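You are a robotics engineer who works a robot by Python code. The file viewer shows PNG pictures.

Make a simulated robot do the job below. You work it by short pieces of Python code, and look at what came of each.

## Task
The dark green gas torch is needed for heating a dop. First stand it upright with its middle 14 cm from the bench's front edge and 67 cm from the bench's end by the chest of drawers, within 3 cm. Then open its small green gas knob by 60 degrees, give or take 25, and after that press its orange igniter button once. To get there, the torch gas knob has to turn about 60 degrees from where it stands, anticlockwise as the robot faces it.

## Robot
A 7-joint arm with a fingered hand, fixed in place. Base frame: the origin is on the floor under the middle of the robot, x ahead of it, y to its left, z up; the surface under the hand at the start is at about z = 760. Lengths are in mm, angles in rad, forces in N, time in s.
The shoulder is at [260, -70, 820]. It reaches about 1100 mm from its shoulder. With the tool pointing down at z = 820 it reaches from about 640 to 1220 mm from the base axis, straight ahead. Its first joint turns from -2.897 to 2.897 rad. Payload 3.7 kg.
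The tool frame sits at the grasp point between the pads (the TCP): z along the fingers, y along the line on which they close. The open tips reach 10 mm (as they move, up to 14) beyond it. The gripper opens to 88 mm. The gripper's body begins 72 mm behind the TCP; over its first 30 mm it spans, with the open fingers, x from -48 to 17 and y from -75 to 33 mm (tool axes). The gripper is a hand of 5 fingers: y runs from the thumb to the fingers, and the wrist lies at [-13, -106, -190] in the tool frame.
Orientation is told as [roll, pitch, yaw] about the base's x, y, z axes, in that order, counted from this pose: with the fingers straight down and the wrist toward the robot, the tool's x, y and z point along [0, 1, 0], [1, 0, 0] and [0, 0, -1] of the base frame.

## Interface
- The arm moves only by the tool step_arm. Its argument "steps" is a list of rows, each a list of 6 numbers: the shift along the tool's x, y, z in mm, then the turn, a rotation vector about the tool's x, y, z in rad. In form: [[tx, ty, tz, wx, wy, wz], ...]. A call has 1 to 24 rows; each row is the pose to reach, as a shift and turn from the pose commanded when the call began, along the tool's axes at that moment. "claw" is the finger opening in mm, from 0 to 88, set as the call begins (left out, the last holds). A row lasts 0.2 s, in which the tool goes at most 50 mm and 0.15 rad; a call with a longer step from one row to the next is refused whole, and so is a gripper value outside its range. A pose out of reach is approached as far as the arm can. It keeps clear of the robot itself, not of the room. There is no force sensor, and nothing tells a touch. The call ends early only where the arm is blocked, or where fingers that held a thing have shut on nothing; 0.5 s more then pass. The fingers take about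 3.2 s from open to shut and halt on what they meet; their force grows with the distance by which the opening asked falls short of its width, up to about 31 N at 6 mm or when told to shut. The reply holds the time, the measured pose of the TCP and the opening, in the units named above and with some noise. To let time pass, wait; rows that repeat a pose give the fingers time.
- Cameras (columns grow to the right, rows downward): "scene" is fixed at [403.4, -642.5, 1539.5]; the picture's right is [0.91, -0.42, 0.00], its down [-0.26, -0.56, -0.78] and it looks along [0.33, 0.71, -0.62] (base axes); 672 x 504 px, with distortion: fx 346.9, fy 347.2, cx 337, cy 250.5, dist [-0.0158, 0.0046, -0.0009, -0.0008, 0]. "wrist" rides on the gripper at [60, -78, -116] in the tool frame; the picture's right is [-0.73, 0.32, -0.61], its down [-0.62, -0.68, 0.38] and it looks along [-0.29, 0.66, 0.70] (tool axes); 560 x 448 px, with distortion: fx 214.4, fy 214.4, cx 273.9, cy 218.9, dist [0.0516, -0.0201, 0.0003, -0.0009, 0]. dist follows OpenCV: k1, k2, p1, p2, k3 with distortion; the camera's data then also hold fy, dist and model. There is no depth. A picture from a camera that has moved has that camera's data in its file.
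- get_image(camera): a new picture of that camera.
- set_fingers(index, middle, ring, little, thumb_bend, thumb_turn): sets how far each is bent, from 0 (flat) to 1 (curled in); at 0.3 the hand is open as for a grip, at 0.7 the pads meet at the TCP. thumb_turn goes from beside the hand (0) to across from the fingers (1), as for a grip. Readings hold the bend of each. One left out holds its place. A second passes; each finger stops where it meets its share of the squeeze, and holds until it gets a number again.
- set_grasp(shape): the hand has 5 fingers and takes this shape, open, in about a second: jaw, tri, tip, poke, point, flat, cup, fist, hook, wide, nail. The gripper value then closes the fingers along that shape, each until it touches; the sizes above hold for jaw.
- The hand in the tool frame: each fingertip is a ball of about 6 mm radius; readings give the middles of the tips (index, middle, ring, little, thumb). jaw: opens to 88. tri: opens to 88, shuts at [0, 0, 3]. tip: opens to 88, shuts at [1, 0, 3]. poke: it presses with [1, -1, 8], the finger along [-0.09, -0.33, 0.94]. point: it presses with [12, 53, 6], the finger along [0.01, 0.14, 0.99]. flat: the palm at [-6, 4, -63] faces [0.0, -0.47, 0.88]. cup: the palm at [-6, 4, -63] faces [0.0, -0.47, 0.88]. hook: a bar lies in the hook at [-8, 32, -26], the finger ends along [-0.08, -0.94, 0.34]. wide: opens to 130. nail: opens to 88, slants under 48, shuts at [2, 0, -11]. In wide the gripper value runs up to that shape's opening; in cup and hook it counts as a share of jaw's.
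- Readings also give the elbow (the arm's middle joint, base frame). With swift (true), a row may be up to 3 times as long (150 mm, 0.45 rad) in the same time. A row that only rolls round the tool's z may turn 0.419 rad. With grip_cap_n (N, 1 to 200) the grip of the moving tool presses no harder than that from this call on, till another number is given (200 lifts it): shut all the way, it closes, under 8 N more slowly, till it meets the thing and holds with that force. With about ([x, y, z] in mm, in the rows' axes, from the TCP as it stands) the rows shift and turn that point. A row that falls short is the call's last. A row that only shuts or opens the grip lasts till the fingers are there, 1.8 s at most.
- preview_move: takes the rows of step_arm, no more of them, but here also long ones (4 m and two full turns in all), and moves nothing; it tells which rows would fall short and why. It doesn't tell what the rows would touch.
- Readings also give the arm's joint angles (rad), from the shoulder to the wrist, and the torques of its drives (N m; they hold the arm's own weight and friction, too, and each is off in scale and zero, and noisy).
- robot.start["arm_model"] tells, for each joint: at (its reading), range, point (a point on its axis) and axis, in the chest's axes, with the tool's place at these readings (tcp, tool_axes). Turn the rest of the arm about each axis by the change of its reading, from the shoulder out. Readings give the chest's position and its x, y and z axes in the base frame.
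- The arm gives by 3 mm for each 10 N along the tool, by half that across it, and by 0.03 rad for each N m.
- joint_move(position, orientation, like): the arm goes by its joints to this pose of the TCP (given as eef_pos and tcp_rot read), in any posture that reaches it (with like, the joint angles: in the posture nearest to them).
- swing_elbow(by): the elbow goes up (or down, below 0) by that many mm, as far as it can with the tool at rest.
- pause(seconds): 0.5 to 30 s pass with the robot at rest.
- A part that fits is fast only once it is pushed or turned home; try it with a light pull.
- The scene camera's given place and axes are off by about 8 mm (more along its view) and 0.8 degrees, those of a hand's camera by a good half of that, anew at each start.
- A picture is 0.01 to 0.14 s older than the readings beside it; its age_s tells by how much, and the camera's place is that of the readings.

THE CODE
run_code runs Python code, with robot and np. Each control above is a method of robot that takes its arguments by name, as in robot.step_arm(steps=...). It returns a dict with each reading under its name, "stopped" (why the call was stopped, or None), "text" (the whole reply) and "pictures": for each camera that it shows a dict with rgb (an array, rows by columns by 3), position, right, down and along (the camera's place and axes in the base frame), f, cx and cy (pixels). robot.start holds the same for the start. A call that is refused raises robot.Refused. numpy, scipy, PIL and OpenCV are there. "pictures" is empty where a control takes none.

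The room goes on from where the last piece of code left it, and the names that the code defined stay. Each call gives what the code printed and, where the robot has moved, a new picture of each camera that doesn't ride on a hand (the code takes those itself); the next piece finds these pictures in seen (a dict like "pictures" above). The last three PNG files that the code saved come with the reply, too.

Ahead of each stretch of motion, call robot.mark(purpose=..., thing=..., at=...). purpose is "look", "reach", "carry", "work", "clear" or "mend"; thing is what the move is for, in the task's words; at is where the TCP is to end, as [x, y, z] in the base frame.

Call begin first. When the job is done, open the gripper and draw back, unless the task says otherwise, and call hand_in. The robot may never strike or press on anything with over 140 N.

Request:
begin()

```text
The code runs in /workdir/runs/start0.
time_s: 0.0
eef_pos: [474.5, 361.3, 1099.9]
tcp_rot: [-0.001, -0.001, 0.001]
width: 87.7
shape: jaw
bend: [0.3, 0.3, 0.3, 0.3, 0.3, 0.97]
fingertips: [[5.1, 48.9, 1.7], [-8.7, 49.8, 2.4], [-23.4, 50.3, 0.4], [-35.9, 48.3, -16.0], [0.5, -50.7, 0.7]]
joint angles: [-1.232, -0.056, 0.082, 1.721, -0.635, 1.34, 1.421]
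joint torques: [-0.72, -11.26, 0.05, -8.95, -0.47, -0.05, 0.06]
elbow: [263.5, -56.6, 1286.7]
chest position: [260.1, -0.4, 820.3]
chest axes: [[1.0, -0.0002, -0.0008], [0.0002, 1.0, -0.0002], [0.0008, 0.0002, 1.0]]
at 0 s; pictures: scene
```

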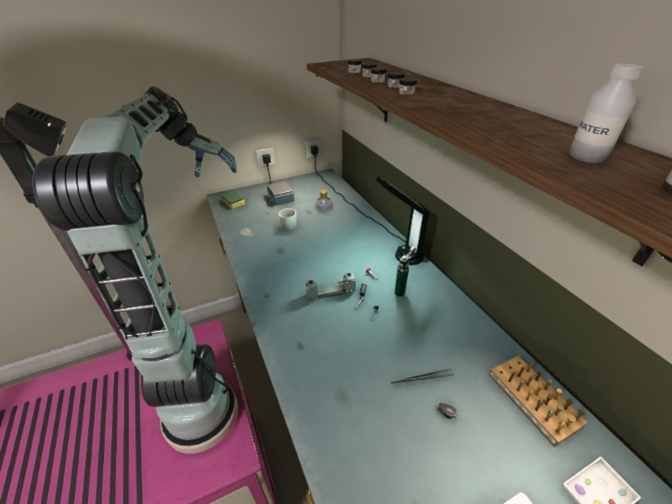

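```python
import cv2, json
from PIL import Image
print({k:(v if k!='pictures' else list(v.keys())) for k,v in robot.start.items()})
s=robot.get_image(camera='scene'); w=robot.get_image(camera='wrist')
print(s.keys())
for r in (s,w):
    for n,p in r['pictures'].items():
        print(n,{k:v for k,v in p.items() if k!='rgb'})
S0=s['pictures']['scene'];W0=w['pictures']['wrist']
def up(p,box=None,k=2,name='a.png'):
    im=p['rgb'] if isinstance(p,dict) else p
    if box: im=im[box[1]:box[3],box[0]:box[2]]
    im=cv2.resize(np.clip(im,0,255).astype(np.uint8),None,fx=k,fy=k,interpolation=cv2.INTER_CUBIC)
    Image.fromarray(im).save(name)
up(S0,None,2,'s.png');up(W0,None,2,'w.png');up(S0,(350,220,450,320),10,'c.png')
```

```text
{'stopped': None, 'text': 'time_s: 0.0\neef_pos: [474.5, 361.3, 1099.9]\ntcp_rot: [-0.001, -0.001, 0.001]\nwidth: 87.7\nshape: jaw\nbend: [0.3, 0.3, 0.3, 0.3, 0.3, 0.97]\nfingertips: [[5.1, 48.9, 1.7], [-8.7, 49.8, 2.4], [-23.4, 50.3, 0.4], [-35.9, 48.3, -16.0], [0.5, -50.7, 0.7]]\njoint angles: [-1.232, -0.056, 0.082, 1.721, -0.635, 1.34, 1.421]\njoint torques: [-0.72, -11.26, 0.05, -8.95, -0.47, -0.05, 0.06]\nelbow: [263.5, -56.6, 1286.7]\nchest position: [260.1, -0.4, 820.3]\nchest axes: [[1.0, -0.0002, -0.0008], [0.0002, 1.0, -0.0002], [0.0008, 0.0002, 1.0]]', 'time_s': 0.0, 'eef_pos': [474.5, 361.3, 1099.9], 'tcp_rot': [-0.001, -0.001, 0.001], 'width': 87.7, 'shape': 'jaw', 'bend': [0.3, 0.3, 0.3, 0.3, 0.3, 0.97], 'fingertips': [[5.1, 48.9, 1.7], [-8.7, 49.8, 2.4], [-23.4, 50.3, 0.4], [-35.9, 48.3, -16.0], [0.5, -50.7, 0.7]], 'joint angles': [-1.232, -0.056, 0.082, 1.721, -0.635, 1.34, 1.421], 'joint torques': [-0.72, -11.26, 0.05, -8.95, -0.47, -0.05, 0.06], 'elbow': [263.5, -56.6, 1286.7], 'chest position': [260.1, -0.4, 820.3], 'chest axes':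 [[1.0, -0.0002, -0.0008], [0.0002, 1.0, -0.0002], [0.0008, 0.0002, 1.0]], 'pictures': ['scene', 'wrist'], 'arm_model': {'at': [-1.23168, -0.05498, 0.08238, 1.7202, -0.63617, 1.34111, 1.42105], 'range': [[-2.86234, 2.86234], [-1.46608, 2.05949], [-2.56563, 2.56563], [0.03491, 2.56563], [-2.86234, 2.86234], [-2.00713, 2.00713], [-3.00197, 3.00197]], 'point': [[-0.5, -70.1, -159.5], [-0.6, -70.1, 0.5], [-3.3, -77.4, 140.2], [1.1, -54.0, 468.5], [35.4, 77.3, 497.7], [106.7, 348.1, 471.3], [148.8, 348.1, 415.4]], 'axis': [[0.0008, 0.0002, -1.0], [-0.9431, 0.3326, -0.0007], [-0.0191, -0.0521, 0.9985], [-0.9672, 0.254, -0.0052], [0.2534, 0.9628, -0.094], [-0.7892, 0.1495, -0.5957], [0.6024, 0.0001, -0.7982]], 'slides': [False, False, False, False, False, False, False], 'tcp': [212.7, 360.7, 281.6], 'tool_axes': [[0.0002, 1.0, 0.0002], [1.0, -0.0002, 0.0008], [0.0008, 0.0002, -1.0]]}}
dict_keys(['stopped', 'text', 'taken', 'pictures'])
scene {'position': array([ 403.4, -642.5, 1539.5]), 'right': array([ 0.908 , -0.4189,  0.    ]), 'down': array([-0.26  , -0.5636, -0.784 ]), 'along': array([ 0.3285,  0.7119, -0.6207]), 'f': 346.9, 'cx': 337.0, 'cy': 250.5, 'fy': 347.2, 'dist': array([-0.0158,  0.0046, -0.0009, -0.0008,  0.    ]), 'model': 'radial', 'age_s': 0.116}
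wrist {'position': array([ 395. ,  420.1, 1217. ]), 'right': array([ 0.3248, -0.7253,  0.607 ]), 'down': array([-0.6811, -0.6247, -0.3819]), 'along': array([ 0.6561, -0.2894, -0.6969]), 'f': 214.4, 'cx': 273.9, 'cy': 218.9, 'fy': 214.4, 'dist': array([ 0.0516, -0.0201,  0.0003, -0.0009,  0.    ]), 'model': 'radial', 'age_s': 0.108}
at 0 s; pictures: s.png, w.png, c.png
```

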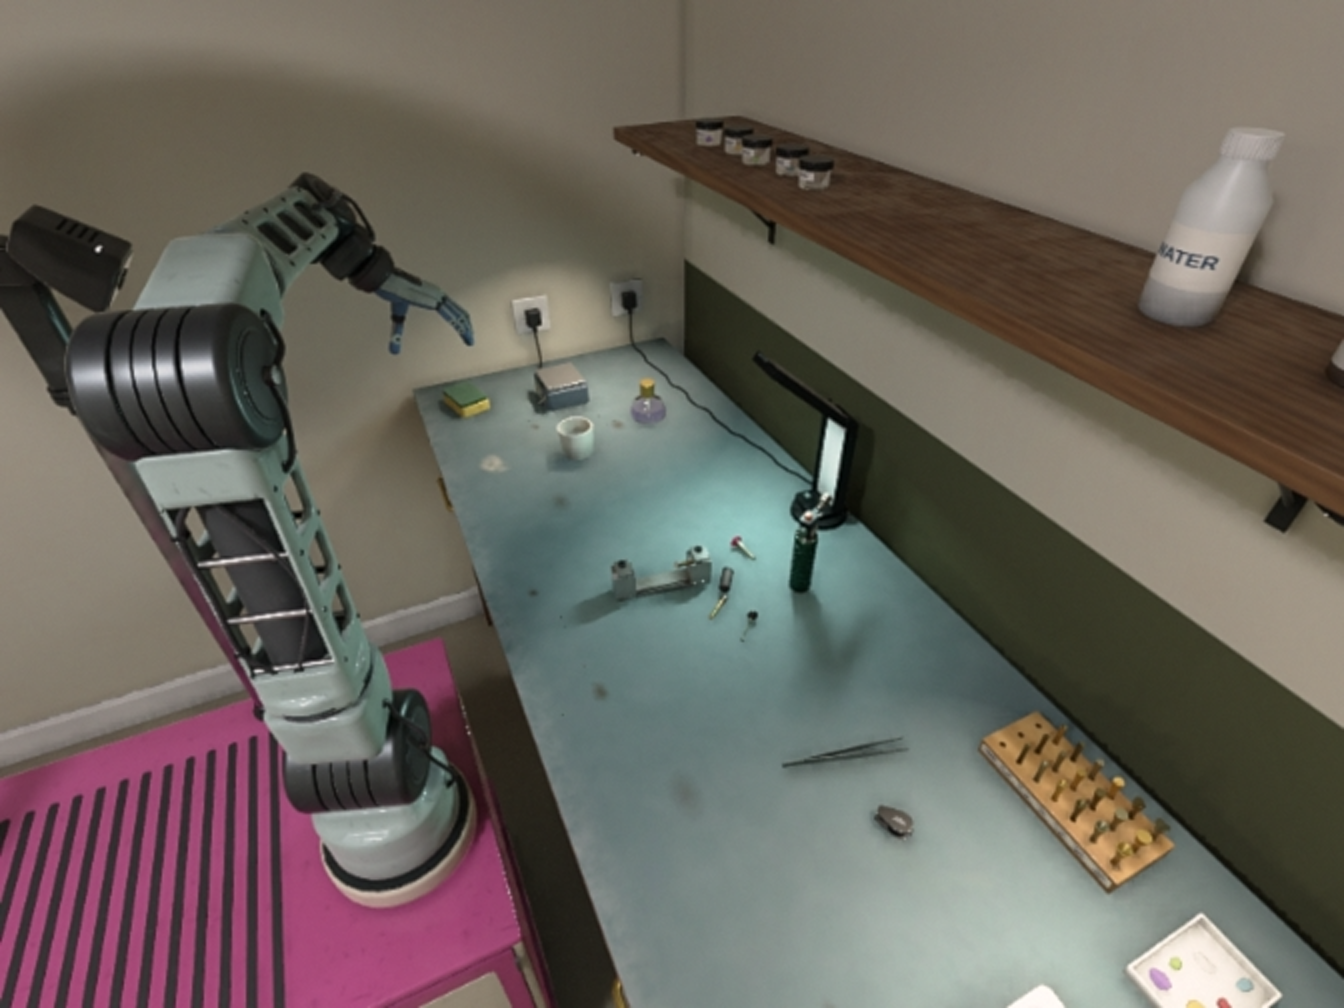

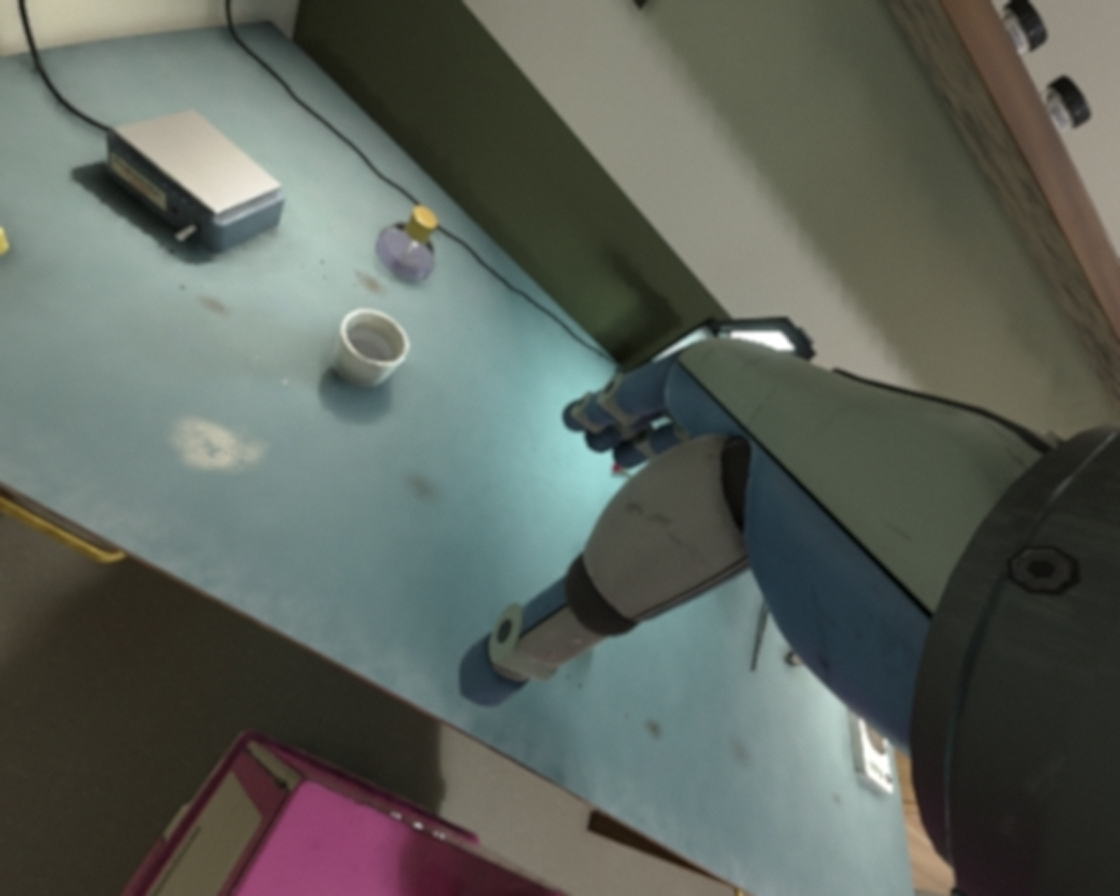

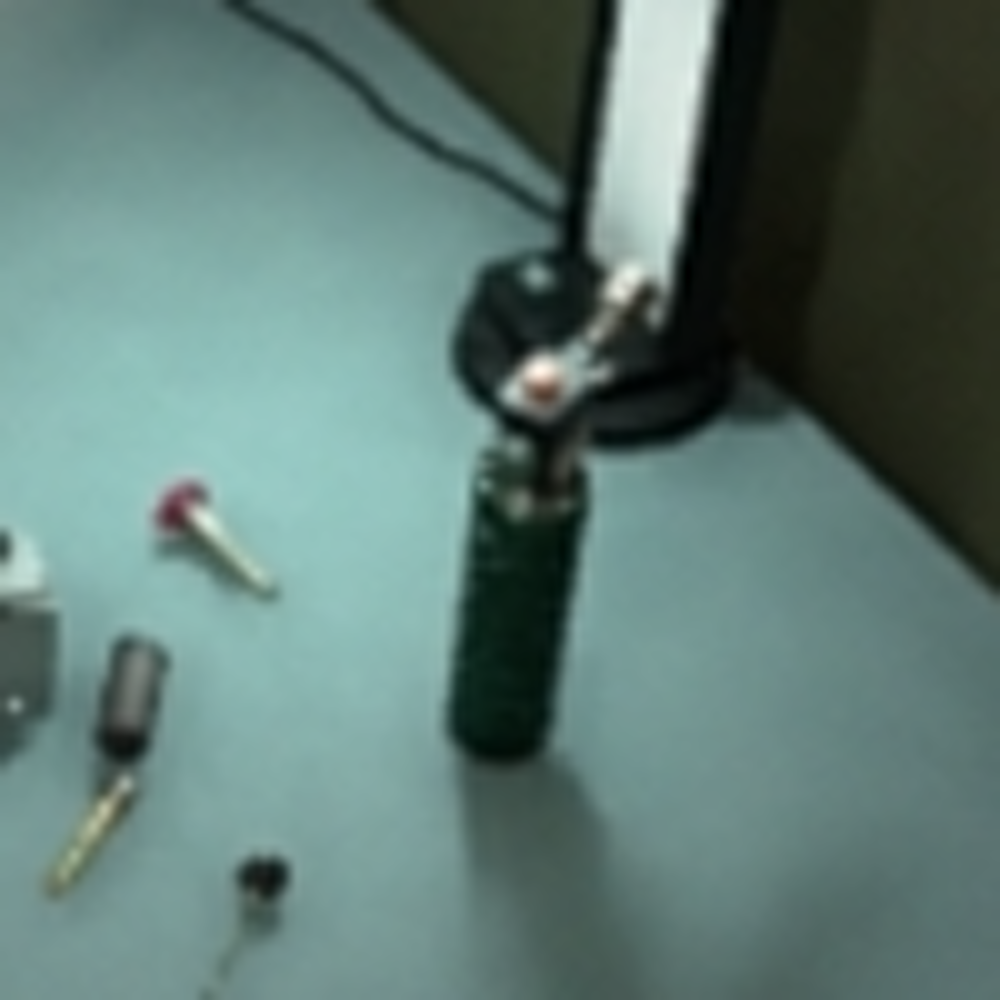

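```python
from scipy.spatial.transform import Rotation as Rot
np.set_printoptions(precision=3,suppress=True,linewidth=160)
def K(p): return np.array([[p['f'],0,p['cx']],[0,p.get('fy',p['f']),p['cy']],[0,0,1.]])
def Rc(p):
    M=np.array([p['right'],p['down'],p['along']],float).T
    u,_,v=np.linalg.svd(M); return u@v
def ray(p,u,v):
    q=cv2.undistortPointsIter(np.array([[[u,v]]],float),K(p),np.array(p['dist'],float),None,None,(3,50,1e-9))[0,0]
    d=Rc(p)@np.array([q[0],q[1],1]); return d/np.linalg.norm(d)
def onz(p,u,v,z=760):
    d=ray(p,u,v);o=np.array(p['position']);return o+d*(z-o[2])/d[2]
def proj(p,X):
    X=np.atleast_2d(np.array(X,float)); c=(X-p['position'])@Rc(p)
    return cv2.projectPoints(c,np.zeros(3),np.zeros(3),K(p),np.array(p['dist'],float))[0][:,0]
def tri(obs):
    A=np.zeros((3,3));b=np.zeros(3)
    for p,u,v in obs:
        d=ray(p,u,v);M=np.eye(3)-np.outer(d,d);A+=M;b+=M@p['position']
    X=np.linalg.solve(A,b);return X,[proj(p,X)[0]-[u,v] for p,u,v in obs]
def avg(cam,n=12):
    ps=[robot.get_image(camera=cam)['pictures'][cam] for i in range(n)]
    p=dict(ps[-1]);p['rgb']=np.mean([q['rgb'].astype(float) for q in ps],0)
    for k in('position','right','down','along'):p[k]=np.mean([q[k] for q in ps],0)
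    return p
S0=avg('scene');W0=avg('wrist')
print(robot.get_image(camera='scene')['text'])
for n,(u,v) in dict(fl=(207,195),bl=(332,169),f1=(240,290),f2=(280,420),f3=(311,490),torch=(400,292.5),back=(520,343),back2=(660,470),jig1=(312,298),jig2=(350,291),tw1=(392,382),tw2=(453,372),loupe=(447,411),lamp=(409,257),cup=(288,225),dop=(372,320),dop2=(355,309)).items(): print(n,onz(S0,u,v))
for n,(u,v) in dict(f0=(0,241),f1=(220,359),f2=(372,443),bl=(135,10),l=(0,28),r1=(447,378),r2=(455,440),cup=(183,183)).items(): print(n,onz(W0,u,v))
up(W0,(340,280,480,448),6,'w.png');up(S0['rgb']*1.5,(380,235,430,305),14,'c.png')
```

```text
taken
fl [449.604 867.174 760.   ]
bl [1075.495  875.454  760.   ]
f1 [452.478 197.201 760.   ]
f2 [ 443.107 -251.407  760.   ]
f3 [ 456.451 -407.663  760.   ]
torch [906.708 -24.483 760.   ]
back [1098.341 -325.429  760.   ]
back2 [1110.723 -675.291  760.   ]
jig1 [646.896  69.452 760.   ]
jig2 [766.959  47.47  760.   ]
tw1 [ 720.862 -276.932  760.   ]
tw2 [ 874.851 -318.345  760.   ]
loupe [ 796.786 -392.622  760.   ]
lamp [1031.831  111.053  760.   ]
cup [706.981 482.115 760.   ]
dop [772.276 -84.766 760.   ]
dop2 [746.897 -26.429 760.   ]
f0 [452.82  587.521 760.   ]
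f1 [453.787 206.02  760.   ]
f2 [ 457.53  -278.234  760.   ]
bl [1093.5    900.597  760.   ]
l [738.657 897.317 760.   ]
r1 [ 782.985 -784.315  760.   ]
r2 [ 584.811 -770.193  760.   ]
cup [720.602 481.015 760.   ]
at 0 s; pictures: w.png, c.png
```

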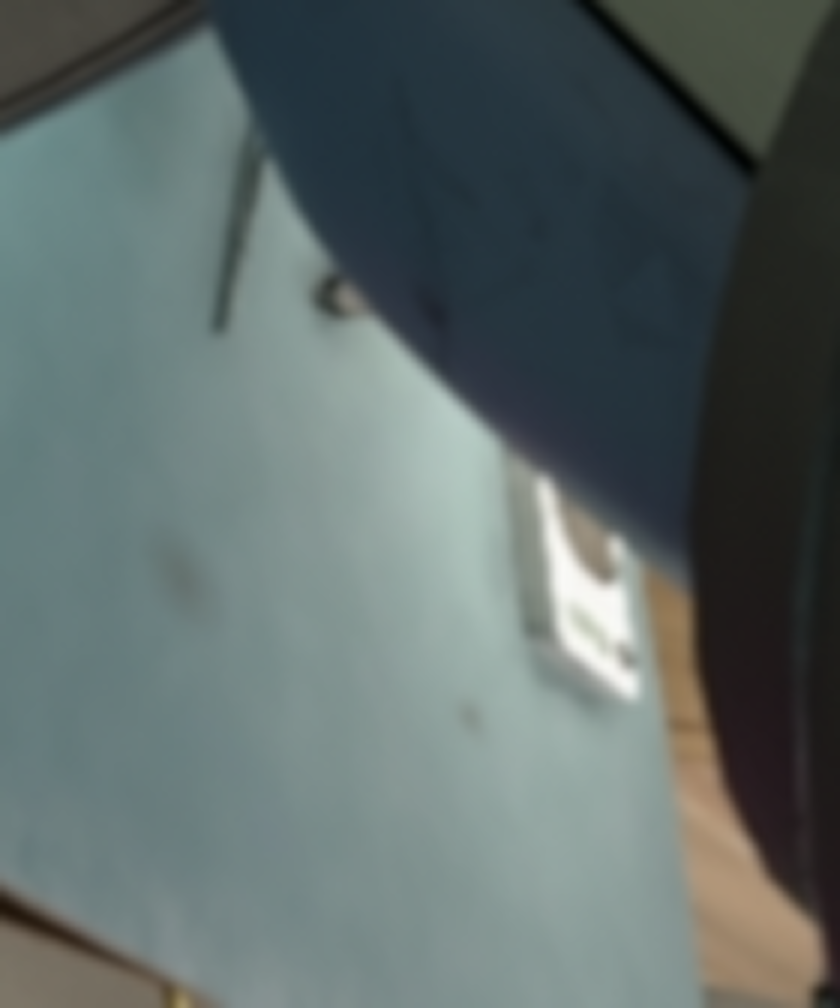

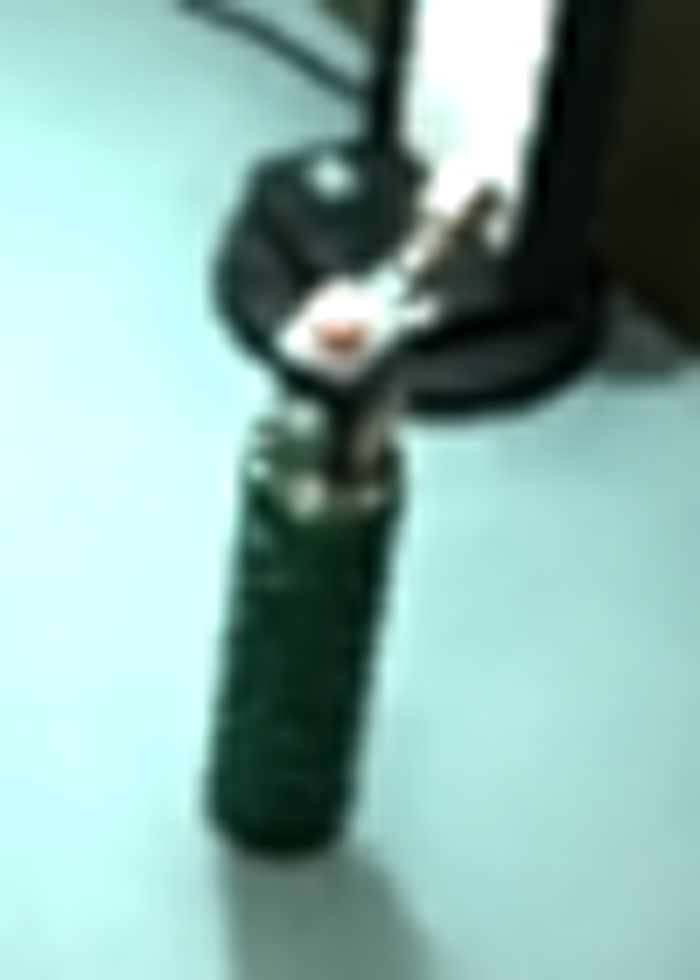

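```python
def onvert(p,u,v,xy):
    d=ray(p,u,v);o=p['position'];t=((np.array(xy)-o[:2])@d[:2])/(d[:2]@d[:2]);return o+d*t
T0=onz(S0,400,292.3)
for n,(u,v) in dict(btn=(404.2,258),bodytop=(403.2,268.5),).items():print(n,onvert(S0,u,v,T0[:2]))
for z in(880,890,900,910,920,930):print(z,'noz',onz(S0,413.5,248,z),'knob',onz(S0,400.5,266.5,z))
print('width',np.linalg.norm(onz(S0,394.7,292)-onz(S0,405.2,293)))
lb=onz(S0,410,256,770);print('lamp base',lb)
lt=onvert(S0,422,209,onz(S0,414,255,780)[:2]);print('lamp top',lt)
for z in(1000,1030,1060,1090):print(z,onz(S0,378,178,z))
print(tri([(S0,378,178),(W0,403,170)]),tri([(S0,420,208),(W0,357,163)]))
print('jar',tri([(S0,354,63),(W0,513,11)]),tri([(S0,369,67),(W0,513,11)]))
print('handle',onz(S0,221,240,720),onz(S0,224,253,720),onz(S0,308,492,720),onz(W0,55,279,720),onz(W0,370,446,720))
am=robot.start['arm_model'];CH=np.array([260,0,820.])
AX=np.array(am['axis']);AX/=np.linalg.norm(AX,axis=1)[:,None];PT=np.array(am['point']);Q0=np.array(am['at']);RG=np.array(am['range'])
CA=np.array(robot.start['chest axes']).T;CH=np.array(robot.start['chest position'])
def fk(q,pts=False):
    R=np.eye(3);t=np.zeros(3);P=[]
    for i in range(7):
        P.append(CA@(R@PT[i]+t)+CH)
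        r=Rot.from_rotvec(AX[i]*(q[i]-Q0[i])).as_matrix()
        t=R@(PT[i]-r@PT[i])+t;R=R@r
    p=CA@(R@np.array(am['tcp'])+t)+CH;Rt=CA@R@np.array(am['tool_axes']).T
    return (p,Rt,np.array(P)) if pts else (p,Rt)
print(fk(Q0,True))
RD=np.array([[0,1,0],[1,0,0],[0,0,-1.]]).T
def R_of(rpy):return Rot.from_euler('xyz',rpy).as_matrix()@RD
def rpy_of(R):return Rot.from_matrix(R@RD.T).as_euler('xyz')
g=(S0['rgb']/255)**0.6*255
up(g,(385,240,425,285),22,'c.png')
up(g,(280,160,470,340),6,'s.png')
```

```text
btn [904.392 -21.48  899.186]
bodytop [905.837 -22.641 859.145]
880 noz [972.563  25.97  880.   ] knob [888.181 -30.951 880.   ]
890 noz [963.932  15.834 890.   ] knob [880.83  -40.224 890.   ]
900 noz [955.302   5.698 900.   ] knob [873.479 -49.497 900.   ]
910 noz [946.672  -4.438 910.   ] knob [866.129 -58.77  910.   ]
920 noz [938.042 -14.574 920.   ] knob [858.778 -68.043 920.   ]
930 noz [929.412 -24.71  930.   ] knob [851.427 -77.316 930.   ]
width 32.73434787227252
lamp base [1030.083  104.543  770.   ]
lamp top [1037.351   93.888  965.96 ]
1000 [ 982.24  278.6  1000.  ]
1030 [ 950.052  227.38  1030.   ]
1060 [ 917.865  176.16  1060.   ]
1090 [ 885.677  124.941 1090.   ]
(array([ 890.711,  131.859, 1089.4  ]), [array([ 0.296, -1.15 ]), array([-1.079,  1.271])]) (array([1062.897,  131.862,  952.608]), [array([ 0.948, -2.782]), array([-1.789,  2.632])])
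jar (array([ 884.84 ,  280.319, 1336.471]), [array([1.501, 8.63 ]), array([ 16.494, -16.446])]) (array([ 922.218,  267.571, 1335.037]), [array([0.787, 4.911]), array([ 8.807, -8.956])])
handle [447.903 550.438 720.   ] [443.352 462.102 720.   ] [ 452.341 -396.353  720.   ] [448.719 511.378 720.   ] [ 454.821 -330.68   720.   ]
(array([ 473.097,  360.314, 1101.658]), array([[ 0.,  1.,  0.],
       [ 1., -0., -0.],
       [-0.,  0., -1.]]), array([[ 259.458,  -70.532,  660.814],
       [ 259.486,  -70.5  ,  820.814],
       [ 256.897,  -77.771,  960.518],
       [ 261.564,  -54.307, 1288.81 ],
       [ 295.914,   76.992, 1317.956],
       [ 367.247,  347.773, 1291.445],
       [ 409.302,  347.753, 1235.511]]))
at 0 s; pictures: c.png, s.png
```

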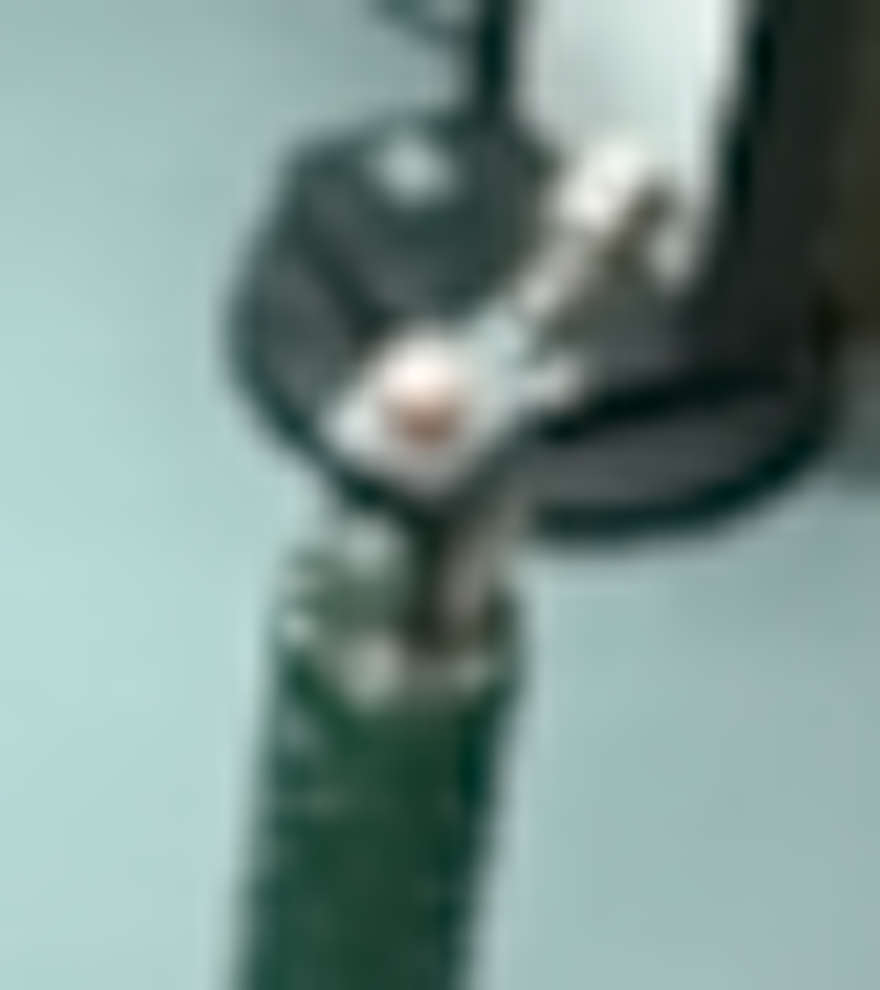

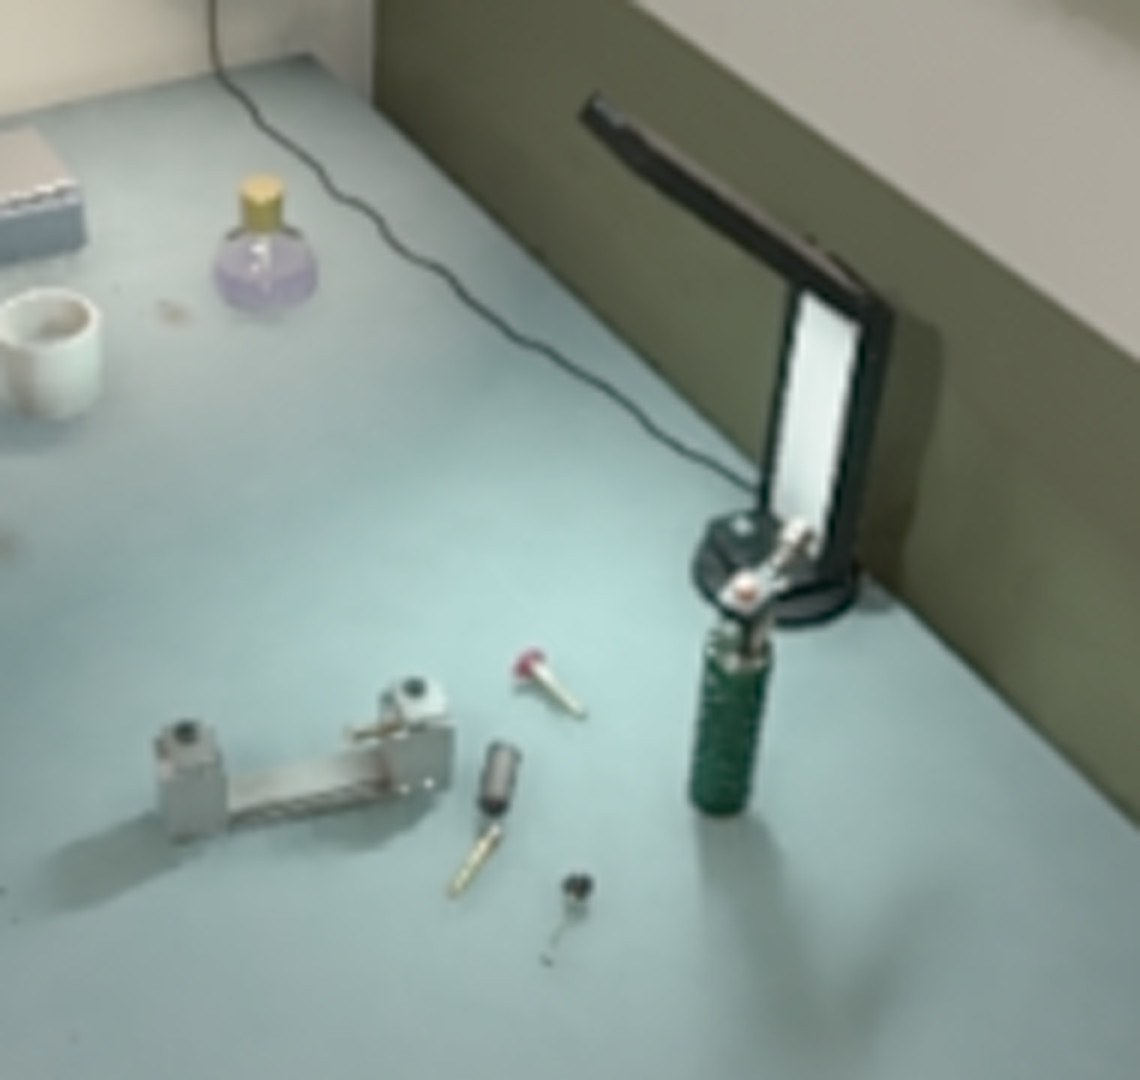

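```python
def Rh(az,pitch=0,roll=0):
    # handshake pose: z toward azimuth az, pitched down, roll about z (positive: thumb goes up)
    B=np.array([[0,0,1],[0,-1,0],[1,0,0.]]).T
    return Rot.from_euler('z',az,degrees=True).as_matrix()@Rot.from_euler('y',pitch,degrees=True).as_matrix()@B@Rot.from_euler('z',roll,degrees=True).as_matrix()
def ik(p,R,q0,it=150):
    q=np.array(q0,float)
    for _ in range(it):
        a,Ra=fk(q);e=np.r_[(p-a)/300,Rot.from_matrix(R@Ra.T).as_rotvec()]
        if np.linalg.norm(e)<1e-4:break
        J=np.zeros((6,7))
        for i in range(7):
            d=q.copy();d[i]+=1e-4;b,Rb=fk(d);J[:,i]=np.r_[(b-a)/300,Rot.from_matrix(Rb@Ra.T).as_rotvec()]/1e-4
        dq=J.T@np.linalg.solve(J@J.T+1e-3*np.eye(6),e);dq*=min(1,0.15/np.abs(dq).max())
        q=np.clip(q+dq,RG[:,0],RG[:,1])
    return q,np.linalg.norm(e)
for az in(-20,0,20,50):
    q,e=ik(np.array([905,-24,840]),Rh(az,18),Q0);print('pick',az,q,round(e,3),fk(q,True)[2][5])
for az in(-90,-75,-60,-45,-30,60,75,90,105):
    q,e=ik(np.array([592,-110,840]),Rh(az,18),Q0);print('place',az,q,round(e,3),fk(q,True)[2][5])
    a=np.radians(az)
    for roll in(0,60,120):
        q,e=ik(np.array([592-20*np.cos(a),-110-20*np.sin(a),875]),Rh(az,0,roll),q);print('   knob',roll,q,round(e,3),fk(q,True)[2][5])
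```

```text
pick -20 [-1.3    1.216 -1.443  1.982 -0.238  0.383  3.002] 0.0 [768.016 138.563 886.726]
pick 0 [ 0.67   1.492  1.68   2.168 -2.749  2.007  3.002] 0.207 [717.918  82.981 886.455]
pick 20 [ 0.852  1.443  1.667  2.273 -2.728  1.739  3.002] 0.0 [695.57   12.479 886.725]
pick 50 [-2.037 -1.274 -1.577  2.266 -2.748  0.912  3.002] 0.0 [705.389 -97.123 886.725]
place -90 [-1.346  1.355 -1.604  2.226  0.041  1.348  3.002] 0.0 [697.908  74.323 886.725]
   knob 0 [-1.367  1.619 -1.706  2.211 -0.015  1.376  3.002] 0.0 [697.908  99.741 862.48 ]
   knob 60 [-1.057  2.059 -2.401  2.261  0.748  1.678  3.002] 0.009 [655.29   98.853 962.933]
   knob 120 [-0.979  2.059 -2.566  2.505  1.28   1.71   3.002] 0.601 [553.586  53.102 984.386]
place -75 [-1.478  1.311 -1.603  2.332 -0.009  1.115  3.002] 0.0 [646.593  95.453 886.725]
   knob 0 [-1.507  1.612 -1.707  2.329 -0.005  1.136  3.002] 0.0 [640.014 120.005 862.48 ]
   knob 60 [-1.317  1.915 -2.227  2.377  0.786  1.379  3.002] 0.0 [599.338 109.106 960.459]
   knob 120 [-1.097  2.059 -2.566  2.566  1.379  1.62   3.002] 0.441 [517.467  72.119 977.843]
place -60 [-1.603  1.272 -1.616  2.45  -0.07   0.864  3.002] 0.0 [591.557 102.582 886.726]
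   knob 0 [-1.639  1.597 -1.709  2.459 -0.001  0.874  3.002] 0.0 [578.849 124.594 862.48 ]
   knob 60 [-1.573  1.662 -2.071  2.5    0.77   1.006  3.002] 0.0 [542.379 103.539 960.459]
   knob 120 [-1.202  2.002 -2.566  2.566  1.505  1.576  3.002] 0.379 [497.828  89.409 991.613]
place -45 [-1.713  1.244 -1.645  2.566 -0.144  0.59   3.002] 0.025 [539.745  98.387 887.919]
   knob 0 [-1.754  1.574 -1.715  2.566 -0.006  0.585  3.002] 0.077 [527.609 123.949 864.031]
   knob 60 [-1.799  1.35  -1.989  2.566  0.691  0.61   3.002] 0.137 [503.045 101.111 971.742]
   knob 120 [-2.252  0.894 -2.264  2.566  1.775  0.195  2.63 ] 0.613 [ 446.426   67.996 1060.401]
place -30 [-0.91   0.114 -0.346  2.566 -1.322  1.377  3.002] 1.069 [523.809 102.305 929.742]
   knob 0 [-1.462  0.207 -0.822  2.566 -1.325  1.503  3.002] 1.278 [504.635 134.651 917.787]
   knob 60 [-0.4   -0.251  0.187  2.566 -1.295  1.134  3.002] 1.793 [ 469.928   79.5   1032.498]
   knob 120 [ 0.028 -0.652  0.166  2.566  1.003 -0.205  3.002] 0.793 [ 411.266  -24.921 1114.807]
place 60 [-0.112 -0.017 -0.885  2.566 -1.238 -1.202  1.657] 0.561 [ 473.408 -281.881  966.311]
   knob 0 [ 0.004  0.212 -0.931  2.566 -1.3   -1.694  1.768] 0.462 [ 464.885 -313.814  921.945]
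   knob 60 [ 0.501 -0.1   -0.314  2.566 -1.858 -1.05   3.002] 0.31 [ 452.829 -283.077  991.235]
   knob 120 [-0.403  1.164 -1.808  2.374 -2.447 -2.007  3.002] 0.601 [ 532.755 -333.457  976.587]
place 75 [-1.069 -1.125 -1.47   2.566 -1.461 -0.116  1.542] 0.359 [ 467.506 -316.34   909.624]
   knob 0 [-1.051 -1.326 -1.508  2.566 -1.728 -0.204  1.885] 0.304 [ 454.975 -336.15   873.813]
   knob 60 [-1.545 -0.039 -2.338  2.545 -2.037 -1.181  3.002] 0.132 [ 476.042 -296.227  960.201]
   knob 120 [-2.11  -0.258 -2.566  2.345 -2.478 -1.493  3.002] 1.383 [ 610.708 -268.492  942.409]
place 90 [-1.214 -1.466 -1.394  2.566 -0.637  0.341  0.621] 0.049 [ 490.66  -301.957  888.442]
   knob 0 [-1.174 -1.466 -1.484  2.552  0.239  0.341 -0.116] 0.0 [ 486.11  -319.741  862.378]
   knob 60 [-1.154 -0.692 -1.579  2.42   0.454  0.829  0.572] 0.0 [ 528.124 -319.775  960.36 ]
   knob 120 [-1.604 -0.48  -1.986  2.203  0.334  1.434  1.402] 0.0 [ 634.026 -319.788  972.958]
place 105 [-1.312 -1.466 -1.426  2.46  -0.305  0.58   0.225] 0.0 [ 537.456 -315.5    886.623]
   knob 0 [-1.295 -1.466 -1.506  2.415  0.167  0.619 -0.061] 0.0 [ 544.006 -340.009  862.357]
   knob 60 [-1.333 -0.765 -1.649  2.301  0.287  1.002  0.604] 0.0 [ 584.598 -329.161  960.359]
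   knob 120 [-1.763 -0.546 -2.028  2.109  0.196  1.559  1.369] 0.0 [ 686.887 -301.763  972.958]
at 0 s; pictures: none, as the robot has not moved
```

```python
from scipy.optimize import least_squares
WT=np.array([-13,-106,-190.])
def wrap(a):return (a+np.pi)%(2*np.pi)-np.pi
def iks(p,R,j3=0.):
    W=p+R@WT;az=np.arctan2(W[1]+70,W[0]-260);out=[]
    def f(x):
        q=np.r_[x[:2],j3,x[2:]];a,Ra=fk(q);return np.r_[(p-a)/300,(R-Ra).ravel()]
    for j7 in(0,2,-2):
        r=least_squares(f,[-az+j3,0.2,2.2,0.2,-1,j7],max_nfev=40)
        if r.cost<1e-8:break
    x=wrap(r.x);q=np.r_[x[:2],j3,x[2:]]
    if q[5]>0:q[4]=wrap(q[4]+np.pi);q[5]*=-1;q[6]=wrap(q[6]+np.pi)
    return q
def flag(q):return ''.join(str(i+1) for i in range(7) if q[i]<RG[i,0] or q[i]>RG[i,1])
for az in(-20,0,20,50,80):
    q=iks(np.array([905,-24,840]),Rh(az,18));print('pick',az,q,flag(q))
for az in(-90,-75,-60,75,90,105,120):
    q=iks(np.array([592,-110,840]),Rh(az,18));print('place',az,q,flag(q))
    a=np.radians(az)
    for roll in(0,60,120,180):
        q=iks(np.array([592-20*np.cos(a),-110-20*np.sin(a),875]),Rh(az,0,roll));print('   knob',roll,q,flag(q))
```

```text
pick -20 [-0.39   0.54   0.     1.983  1.588 -1.275  0.736] 
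pick 0 [-0.319  0.45   0.     2.162  1.179 -1.068  0.875] 
pick 20 [-0.188  0.394  0.     2.273  0.636 -0.919  1.094] 
pick 50 [ 0.059  0.398  0.     2.266 -0.337 -0.863  1.535] 
pick 80 [ 0.225  0.501  0.     2.061 -1.169 -1.03   1.925] 
place -90 [-0.319  0.418  0.     2.226  2.571 -1.741  1.108] 
   knob 0 [-0.371  0.477  0.     2.211  2.538 -1.953  1.319] 
   knob 60 [-0.406  2.104  0.    -1.88   0.927 -2.264 -0.417] 246
   knob 120 [-0.53   0.043  0.     2.477  2.034 -1.224  3.112] 7
   knob 180 [-0.645  0.181  0.     2.671  1.57  -1.57  -1.86 ] 4
place -75 [-0.405  0.364  0.     2.332  2.41  -1.652  1.076] 
   knob 0 [-0.464  0.423  0.     2.329  2.38  -1.86   1.305] 
   knob 60 [-0.486  2.112  0.    -1.996  1.05  -2.18  -0.508] 246
   knob 120 [-0.57  -0.064  0.     2.599  1.867 -1.1    3.074] 47
   knob 180 [-0.657  0.098  0.     2.814  1.327 -1.514 -1.793] 4
place -60 [-0.481  0.303  0.     2.45   2.239 -1.558  1.066] 
   knob 0 [-0.549  0.363  0.     2.459  2.216 -1.767  1.317] 
   knob 60 [-0.552  0.062  0.     2.5    2.184 -1.308  1.963] 
   knob 120 [-0.565 -0.188  0.     2.715  1.671 -0.952  3.03 ] 47
   knob 180 [-0.581  0.01   0.     2.949  0.99  -1.47  -1.723] 4
place 75 [ 0.806  0.158  0.     2.718 -1.516 -1.297  1.651] 4
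   knob 0 [-2.258 -0.437  0.    -2.316  1.593 -1.562  1.959] 4
   knob 60 [ 0.806  0.026  0.     2.545 -2.028 -1.209  3.12 ] 7
   knob 120 [ 0.67   0.169  0.     2.31  -2.48  -1.525 -2.058] 
   knob 180 [ 0.616  0.422  0.     2.214 -2.508 -1.991 -1.28 ] 
place 90 [ 0.779  0.23   0.     2.587 -1.754 -1.369  1.707] 4
   knob 0 [ 0.833  0.321  0.     2.552 -1.751 -1.62   1.835] 
   knob 60 [ 0.748  0.123  0.     2.42  -2.187 -1.319  3.085] 7
   knob 120 [ 0.587  0.242  0.     2.203 -2.619 -1.615 -2.131] 
   knob 180 [ 0.517  0.474  0.     2.111 -2.67  -2.077 -1.329] 6
place 105 [ 0.722  0.297  0.     2.46  -1.953 -1.454  1.745] 
   knob 0 [ 0.758  0.383  0.     2.415 -1.925 -1.694  1.892] 
   knob 60 [ 0.672  0.207  0.     2.301 -2.331 -1.425  3.043] 7
   knob 120 [ 0.496  0.303  0.     2.109 -2.756 -1.694 -2.217] 
   knob 180 [ 0.413  0.516  0.     2.027 -2.842 -2.148 -1.404] 6
place 120 [ 0.648  0.359  0.     2.341 -2.126 -1.547  1.762] 
   knob 0 [ 0.67   0.441  0.     2.288 -2.081 -1.781  1.928] 
   knob 60 [ 0.585  0.277  0.     2.192 -2.465 -1.525  2.99 ] 
   knob 120 [ 0.399  0.351  0.     2.033 -2.893 -1.757 -2.316] 5
   knob 180 [ 0.307  0.547  0.     1.966 -3.026 -2.196 -1.503] 56
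at 0 s; pictures: none, as the robot has not moved
```

```python
Rg=Rh(20,16);G=np.array([905,-23,842.])
P1=G-130*Rg[:,2]+[0,0,25]
q1=iks(P1,Rg);print(P1,q1,flag(q1),rpy_of(Rg))
for t in np.linspace(0,1,11):
    p,R,P=fk(Q0+(q1-Q0)*t,True);print(round(t,1),p,'wrist',P[5],'elbow',P[3])
print(np.abs(R_of(rpy_of(Rg))-Rg).max())
```

```text
[787.572 -65.74  902.833] [-0.128  0.081  0.     2.545  0.566 -0.894  1.125]  [ 1.292  0.    -1.222]
0.0 [ 473.097  360.314 1101.658] wrist [ 367.247  347.773 1291.445] elbow [ 261.564  -54.307 1288.81 ]
0.1 [ 504.598  371.505 1054.57 ] wrist [ 418.44   336.137 1251.311] elbow [ 266.429  -49.024 1288.55 ]
0.2 [ 538.211  375.879 1015.189] wrist [ 466.379  314.943 1211.423] elbow [ 272.442  -44.691 1288.203]
0.3 [576.204 372.095 984.184] wrist [ 509.218  285.128 1172.149] elbow [ 279.446  -41.49  1287.768]
0.4 [619.667 357.441 960.997] wrist [ 545.358  247.981 1133.849] elbow [ 287.254  -39.584 1287.247]
0.5 [667.572 328.431 944.163] wrist [ 573.516  205.083 1096.872] elbow [ 295.66   -39.103 1286.638]
0.6 [716.287 281.895 931.814] wrist [ 592.774  158.232 1061.557] elbow [ 304.438  -40.149 1285.943]
0.7 [759.796 216.296 922.208] wrist [ 602.613  109.361 1028.225] elbow [ 313.347  -42.79  1285.161]
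0.8 [790.683 132.88  914.2  ] wrist [602.933  60.45  997.177] elbow [ 322.137  -47.06  1284.292]
0.9 [801.7    36.273 907.524] wrist [594.05   13.439 968.693] elbow [ 330.554  -52.954 1283.338]
1.0 [787.572 -65.74  902.833] wrist [576.673 -29.862 943.029] elbow [ 338.343  -60.434 1282.299]
2.220446049250313e-16
at 0 s; pictures: none, as the robot has not moved
```

```python
P1=G-110*Rg[:,2]+[0,0,40]
q1=iks(P1,Rg);print(P1,q1)
robot.mark(purpose='reach',thing='dark green gas torch',at=G.tolist())
last=robot.joint_move(position=P1.tolist(),orientation=rpy_of(Rg).tolist(),like=q1.tolist());print(last['text'])
cP,cR=P1.copy(),Rg.copy()
W1=avg('wrist');S1=avg('scene')
up(W1,None,2,'w.png');print(proj(W1,[[905,-23,760],[905,-23,900]]))
```

```text
[805.638 -59.165 912.32 ] [-0.14   0.092  0.     2.493  0.601 -0.863  1.088]
time_s: 3.9
eef_pos: [804.7, -58.4, 912.5]
tcp_rot: [1.289, 0.001, -1.225]
width: 87.8
shape: jaw
bend: [0.3, 0.3, 0.3, 0.3, 0.3, 0.97]
fingertips: [[5.1, 48.9, 1.7], [-8.7, 49.8, 2.4], [-23.4, 50.3, 0.4], [-35.9, 48.3, -16.0], [0.5, -50.7, 0.7]]
joint angles: [-0.148, 0.084, -0.007, 2.494, 0.609, -0.857, 1.08]
joint torques: [-1.11, -12.55, 0.12, -5.93, -0.11, -0.77, -0.04]
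elbow: [341.0, -56.0, 1280.2]
chest position: [260.3, -0.7, 820.2]
chest axes: [[1.0, -0.0001, -0.0009], [0.0001, 1.0, 0.0002], [0.0009, -0.0002, 1.0]]
[[269.989 338.388]
 [195.563 276.308]]
at 4 s; pictures: scene, w.png
```

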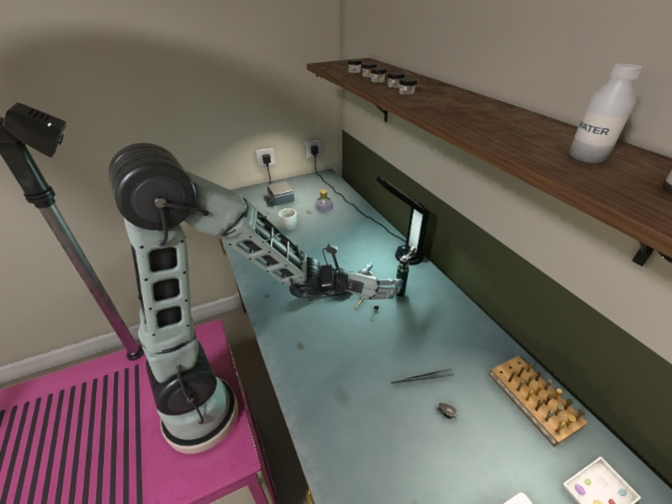

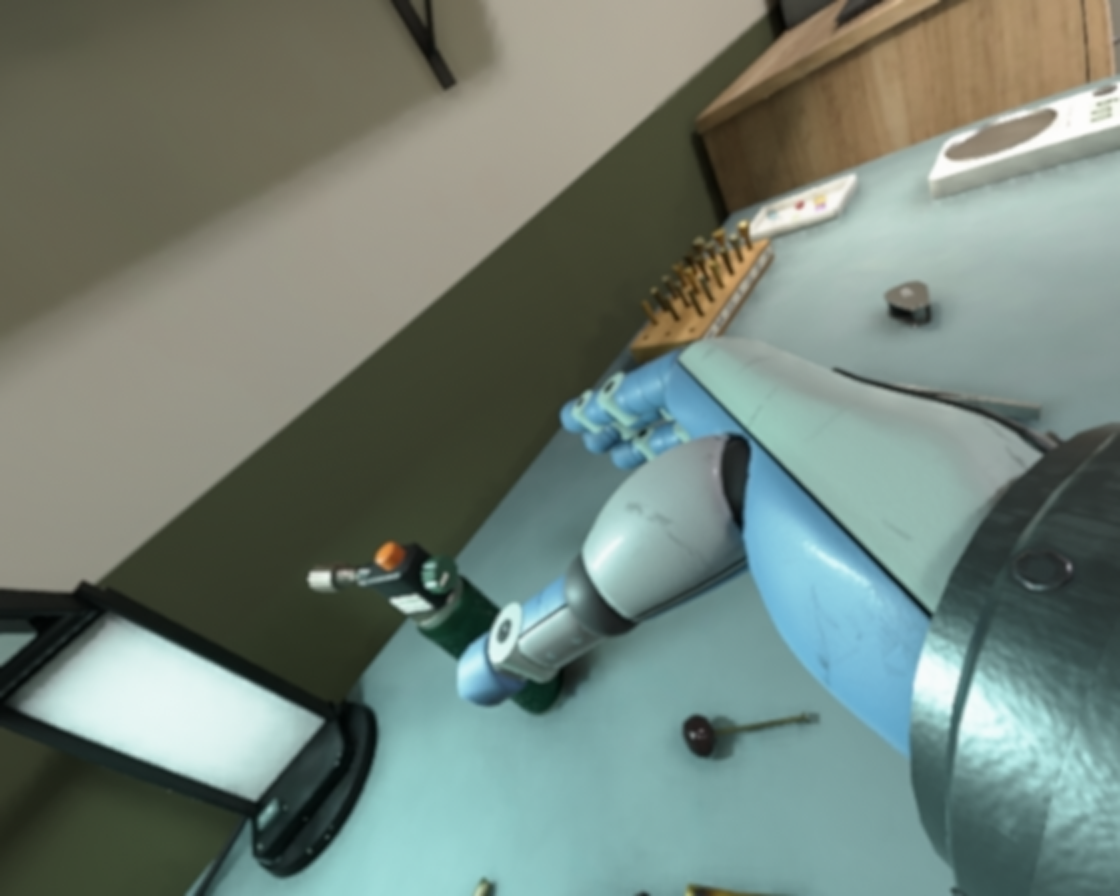

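```python
def virt(p,X,span=200,n=900,upv=(0,0,1),gam=0.75,name='v.png',marks=()):
    o=np.array(p['position']);a=np.array(X,float)-o;D=np.linalg.norm(a);a/=D
    r=np.cross(a,upv);r/=np.linalg.norm(r);d=np.cross(a,r);f=n*D/span
    v=dict(position=o,right=r,down=d,along=a,f=f,fy=f,cx=n/2,cy=n/2,dist=np.zeros(5))
    U,V=np.meshgrid(np.arange(n),np.arange(n))
    pts=o+100*(a+((U.ravel()-n/2)/f)[:,None]*r+((V.ravel()-n/2)/f)[:,None]*d)
    m=pj(p,pts).reshape(n,n,2).astype(np.float32)
    im=cv2.remap(p['rgb'].astype(np.float32),m[...,0],m[...,1],cv2.INTER_CUBIC)
    im=((np.clip(im,0,255)/255)**gam*255).astype(np.uint8)
    for M in marks:
        for u in pj(v,M):cv2.circle(im,(int(round(u[0])),int(round(u[1]))),1,(255,0,0),-1)
    v['rgb']=im
    if name:Image.fromarray(im).save(name)
    return v
def pj(p,X):
    c=(np.atleast_2d(np.array(X,float))-p['position'])@Rc(p);x=c[:,0]/c[:,2];y=c[:,1]/c[:,2];r2=x*x+y*y
    k1,k2,p1,p2,k3=p['dist'];s=1+k1*r2+k2*r2*r2
    u=np.c_[p['f']*(x*s+2*p1*x*y+p2*(r2+2*x*x))+p['cx'],p['fy']*(y*s+p1*(r2+2*y*y)+2*p2*x*y)+p['cy']]
    u[(c[:,2]<=0)|(r2>3.6)]=-1000
    return u
def ortho(p,x0=400,x1=1150,y0=-900,y1=300,z=760,s=1.):
    Y,X=np.meshgrid(np.arange(y1,y0,-s),np.arange(x1,x0,-s))
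    m=pj(p,np.c_[X.ravel(),Y.ravel(),np.full(X.size,z)]).reshape(*X.shape,2).astype(np.float32)
    return np.clip(cv2.remap(p['rgb'].astype(np.float32),m[...,0],m[...,1],cv2.INTER_CUBIC),0,255).astype(np.uint8)
V1=virt(W1,[905,-23,860],200)
up(W1,(340,0,560,180),5,'w.png')
Image.fromarray(np.vstack([ortho(p,y1=950,s=1.5) for p in(S0,W0,W1)])).save('o.png')
```

```text
at 4 s; pictures: v.png, w.png, o.png
```

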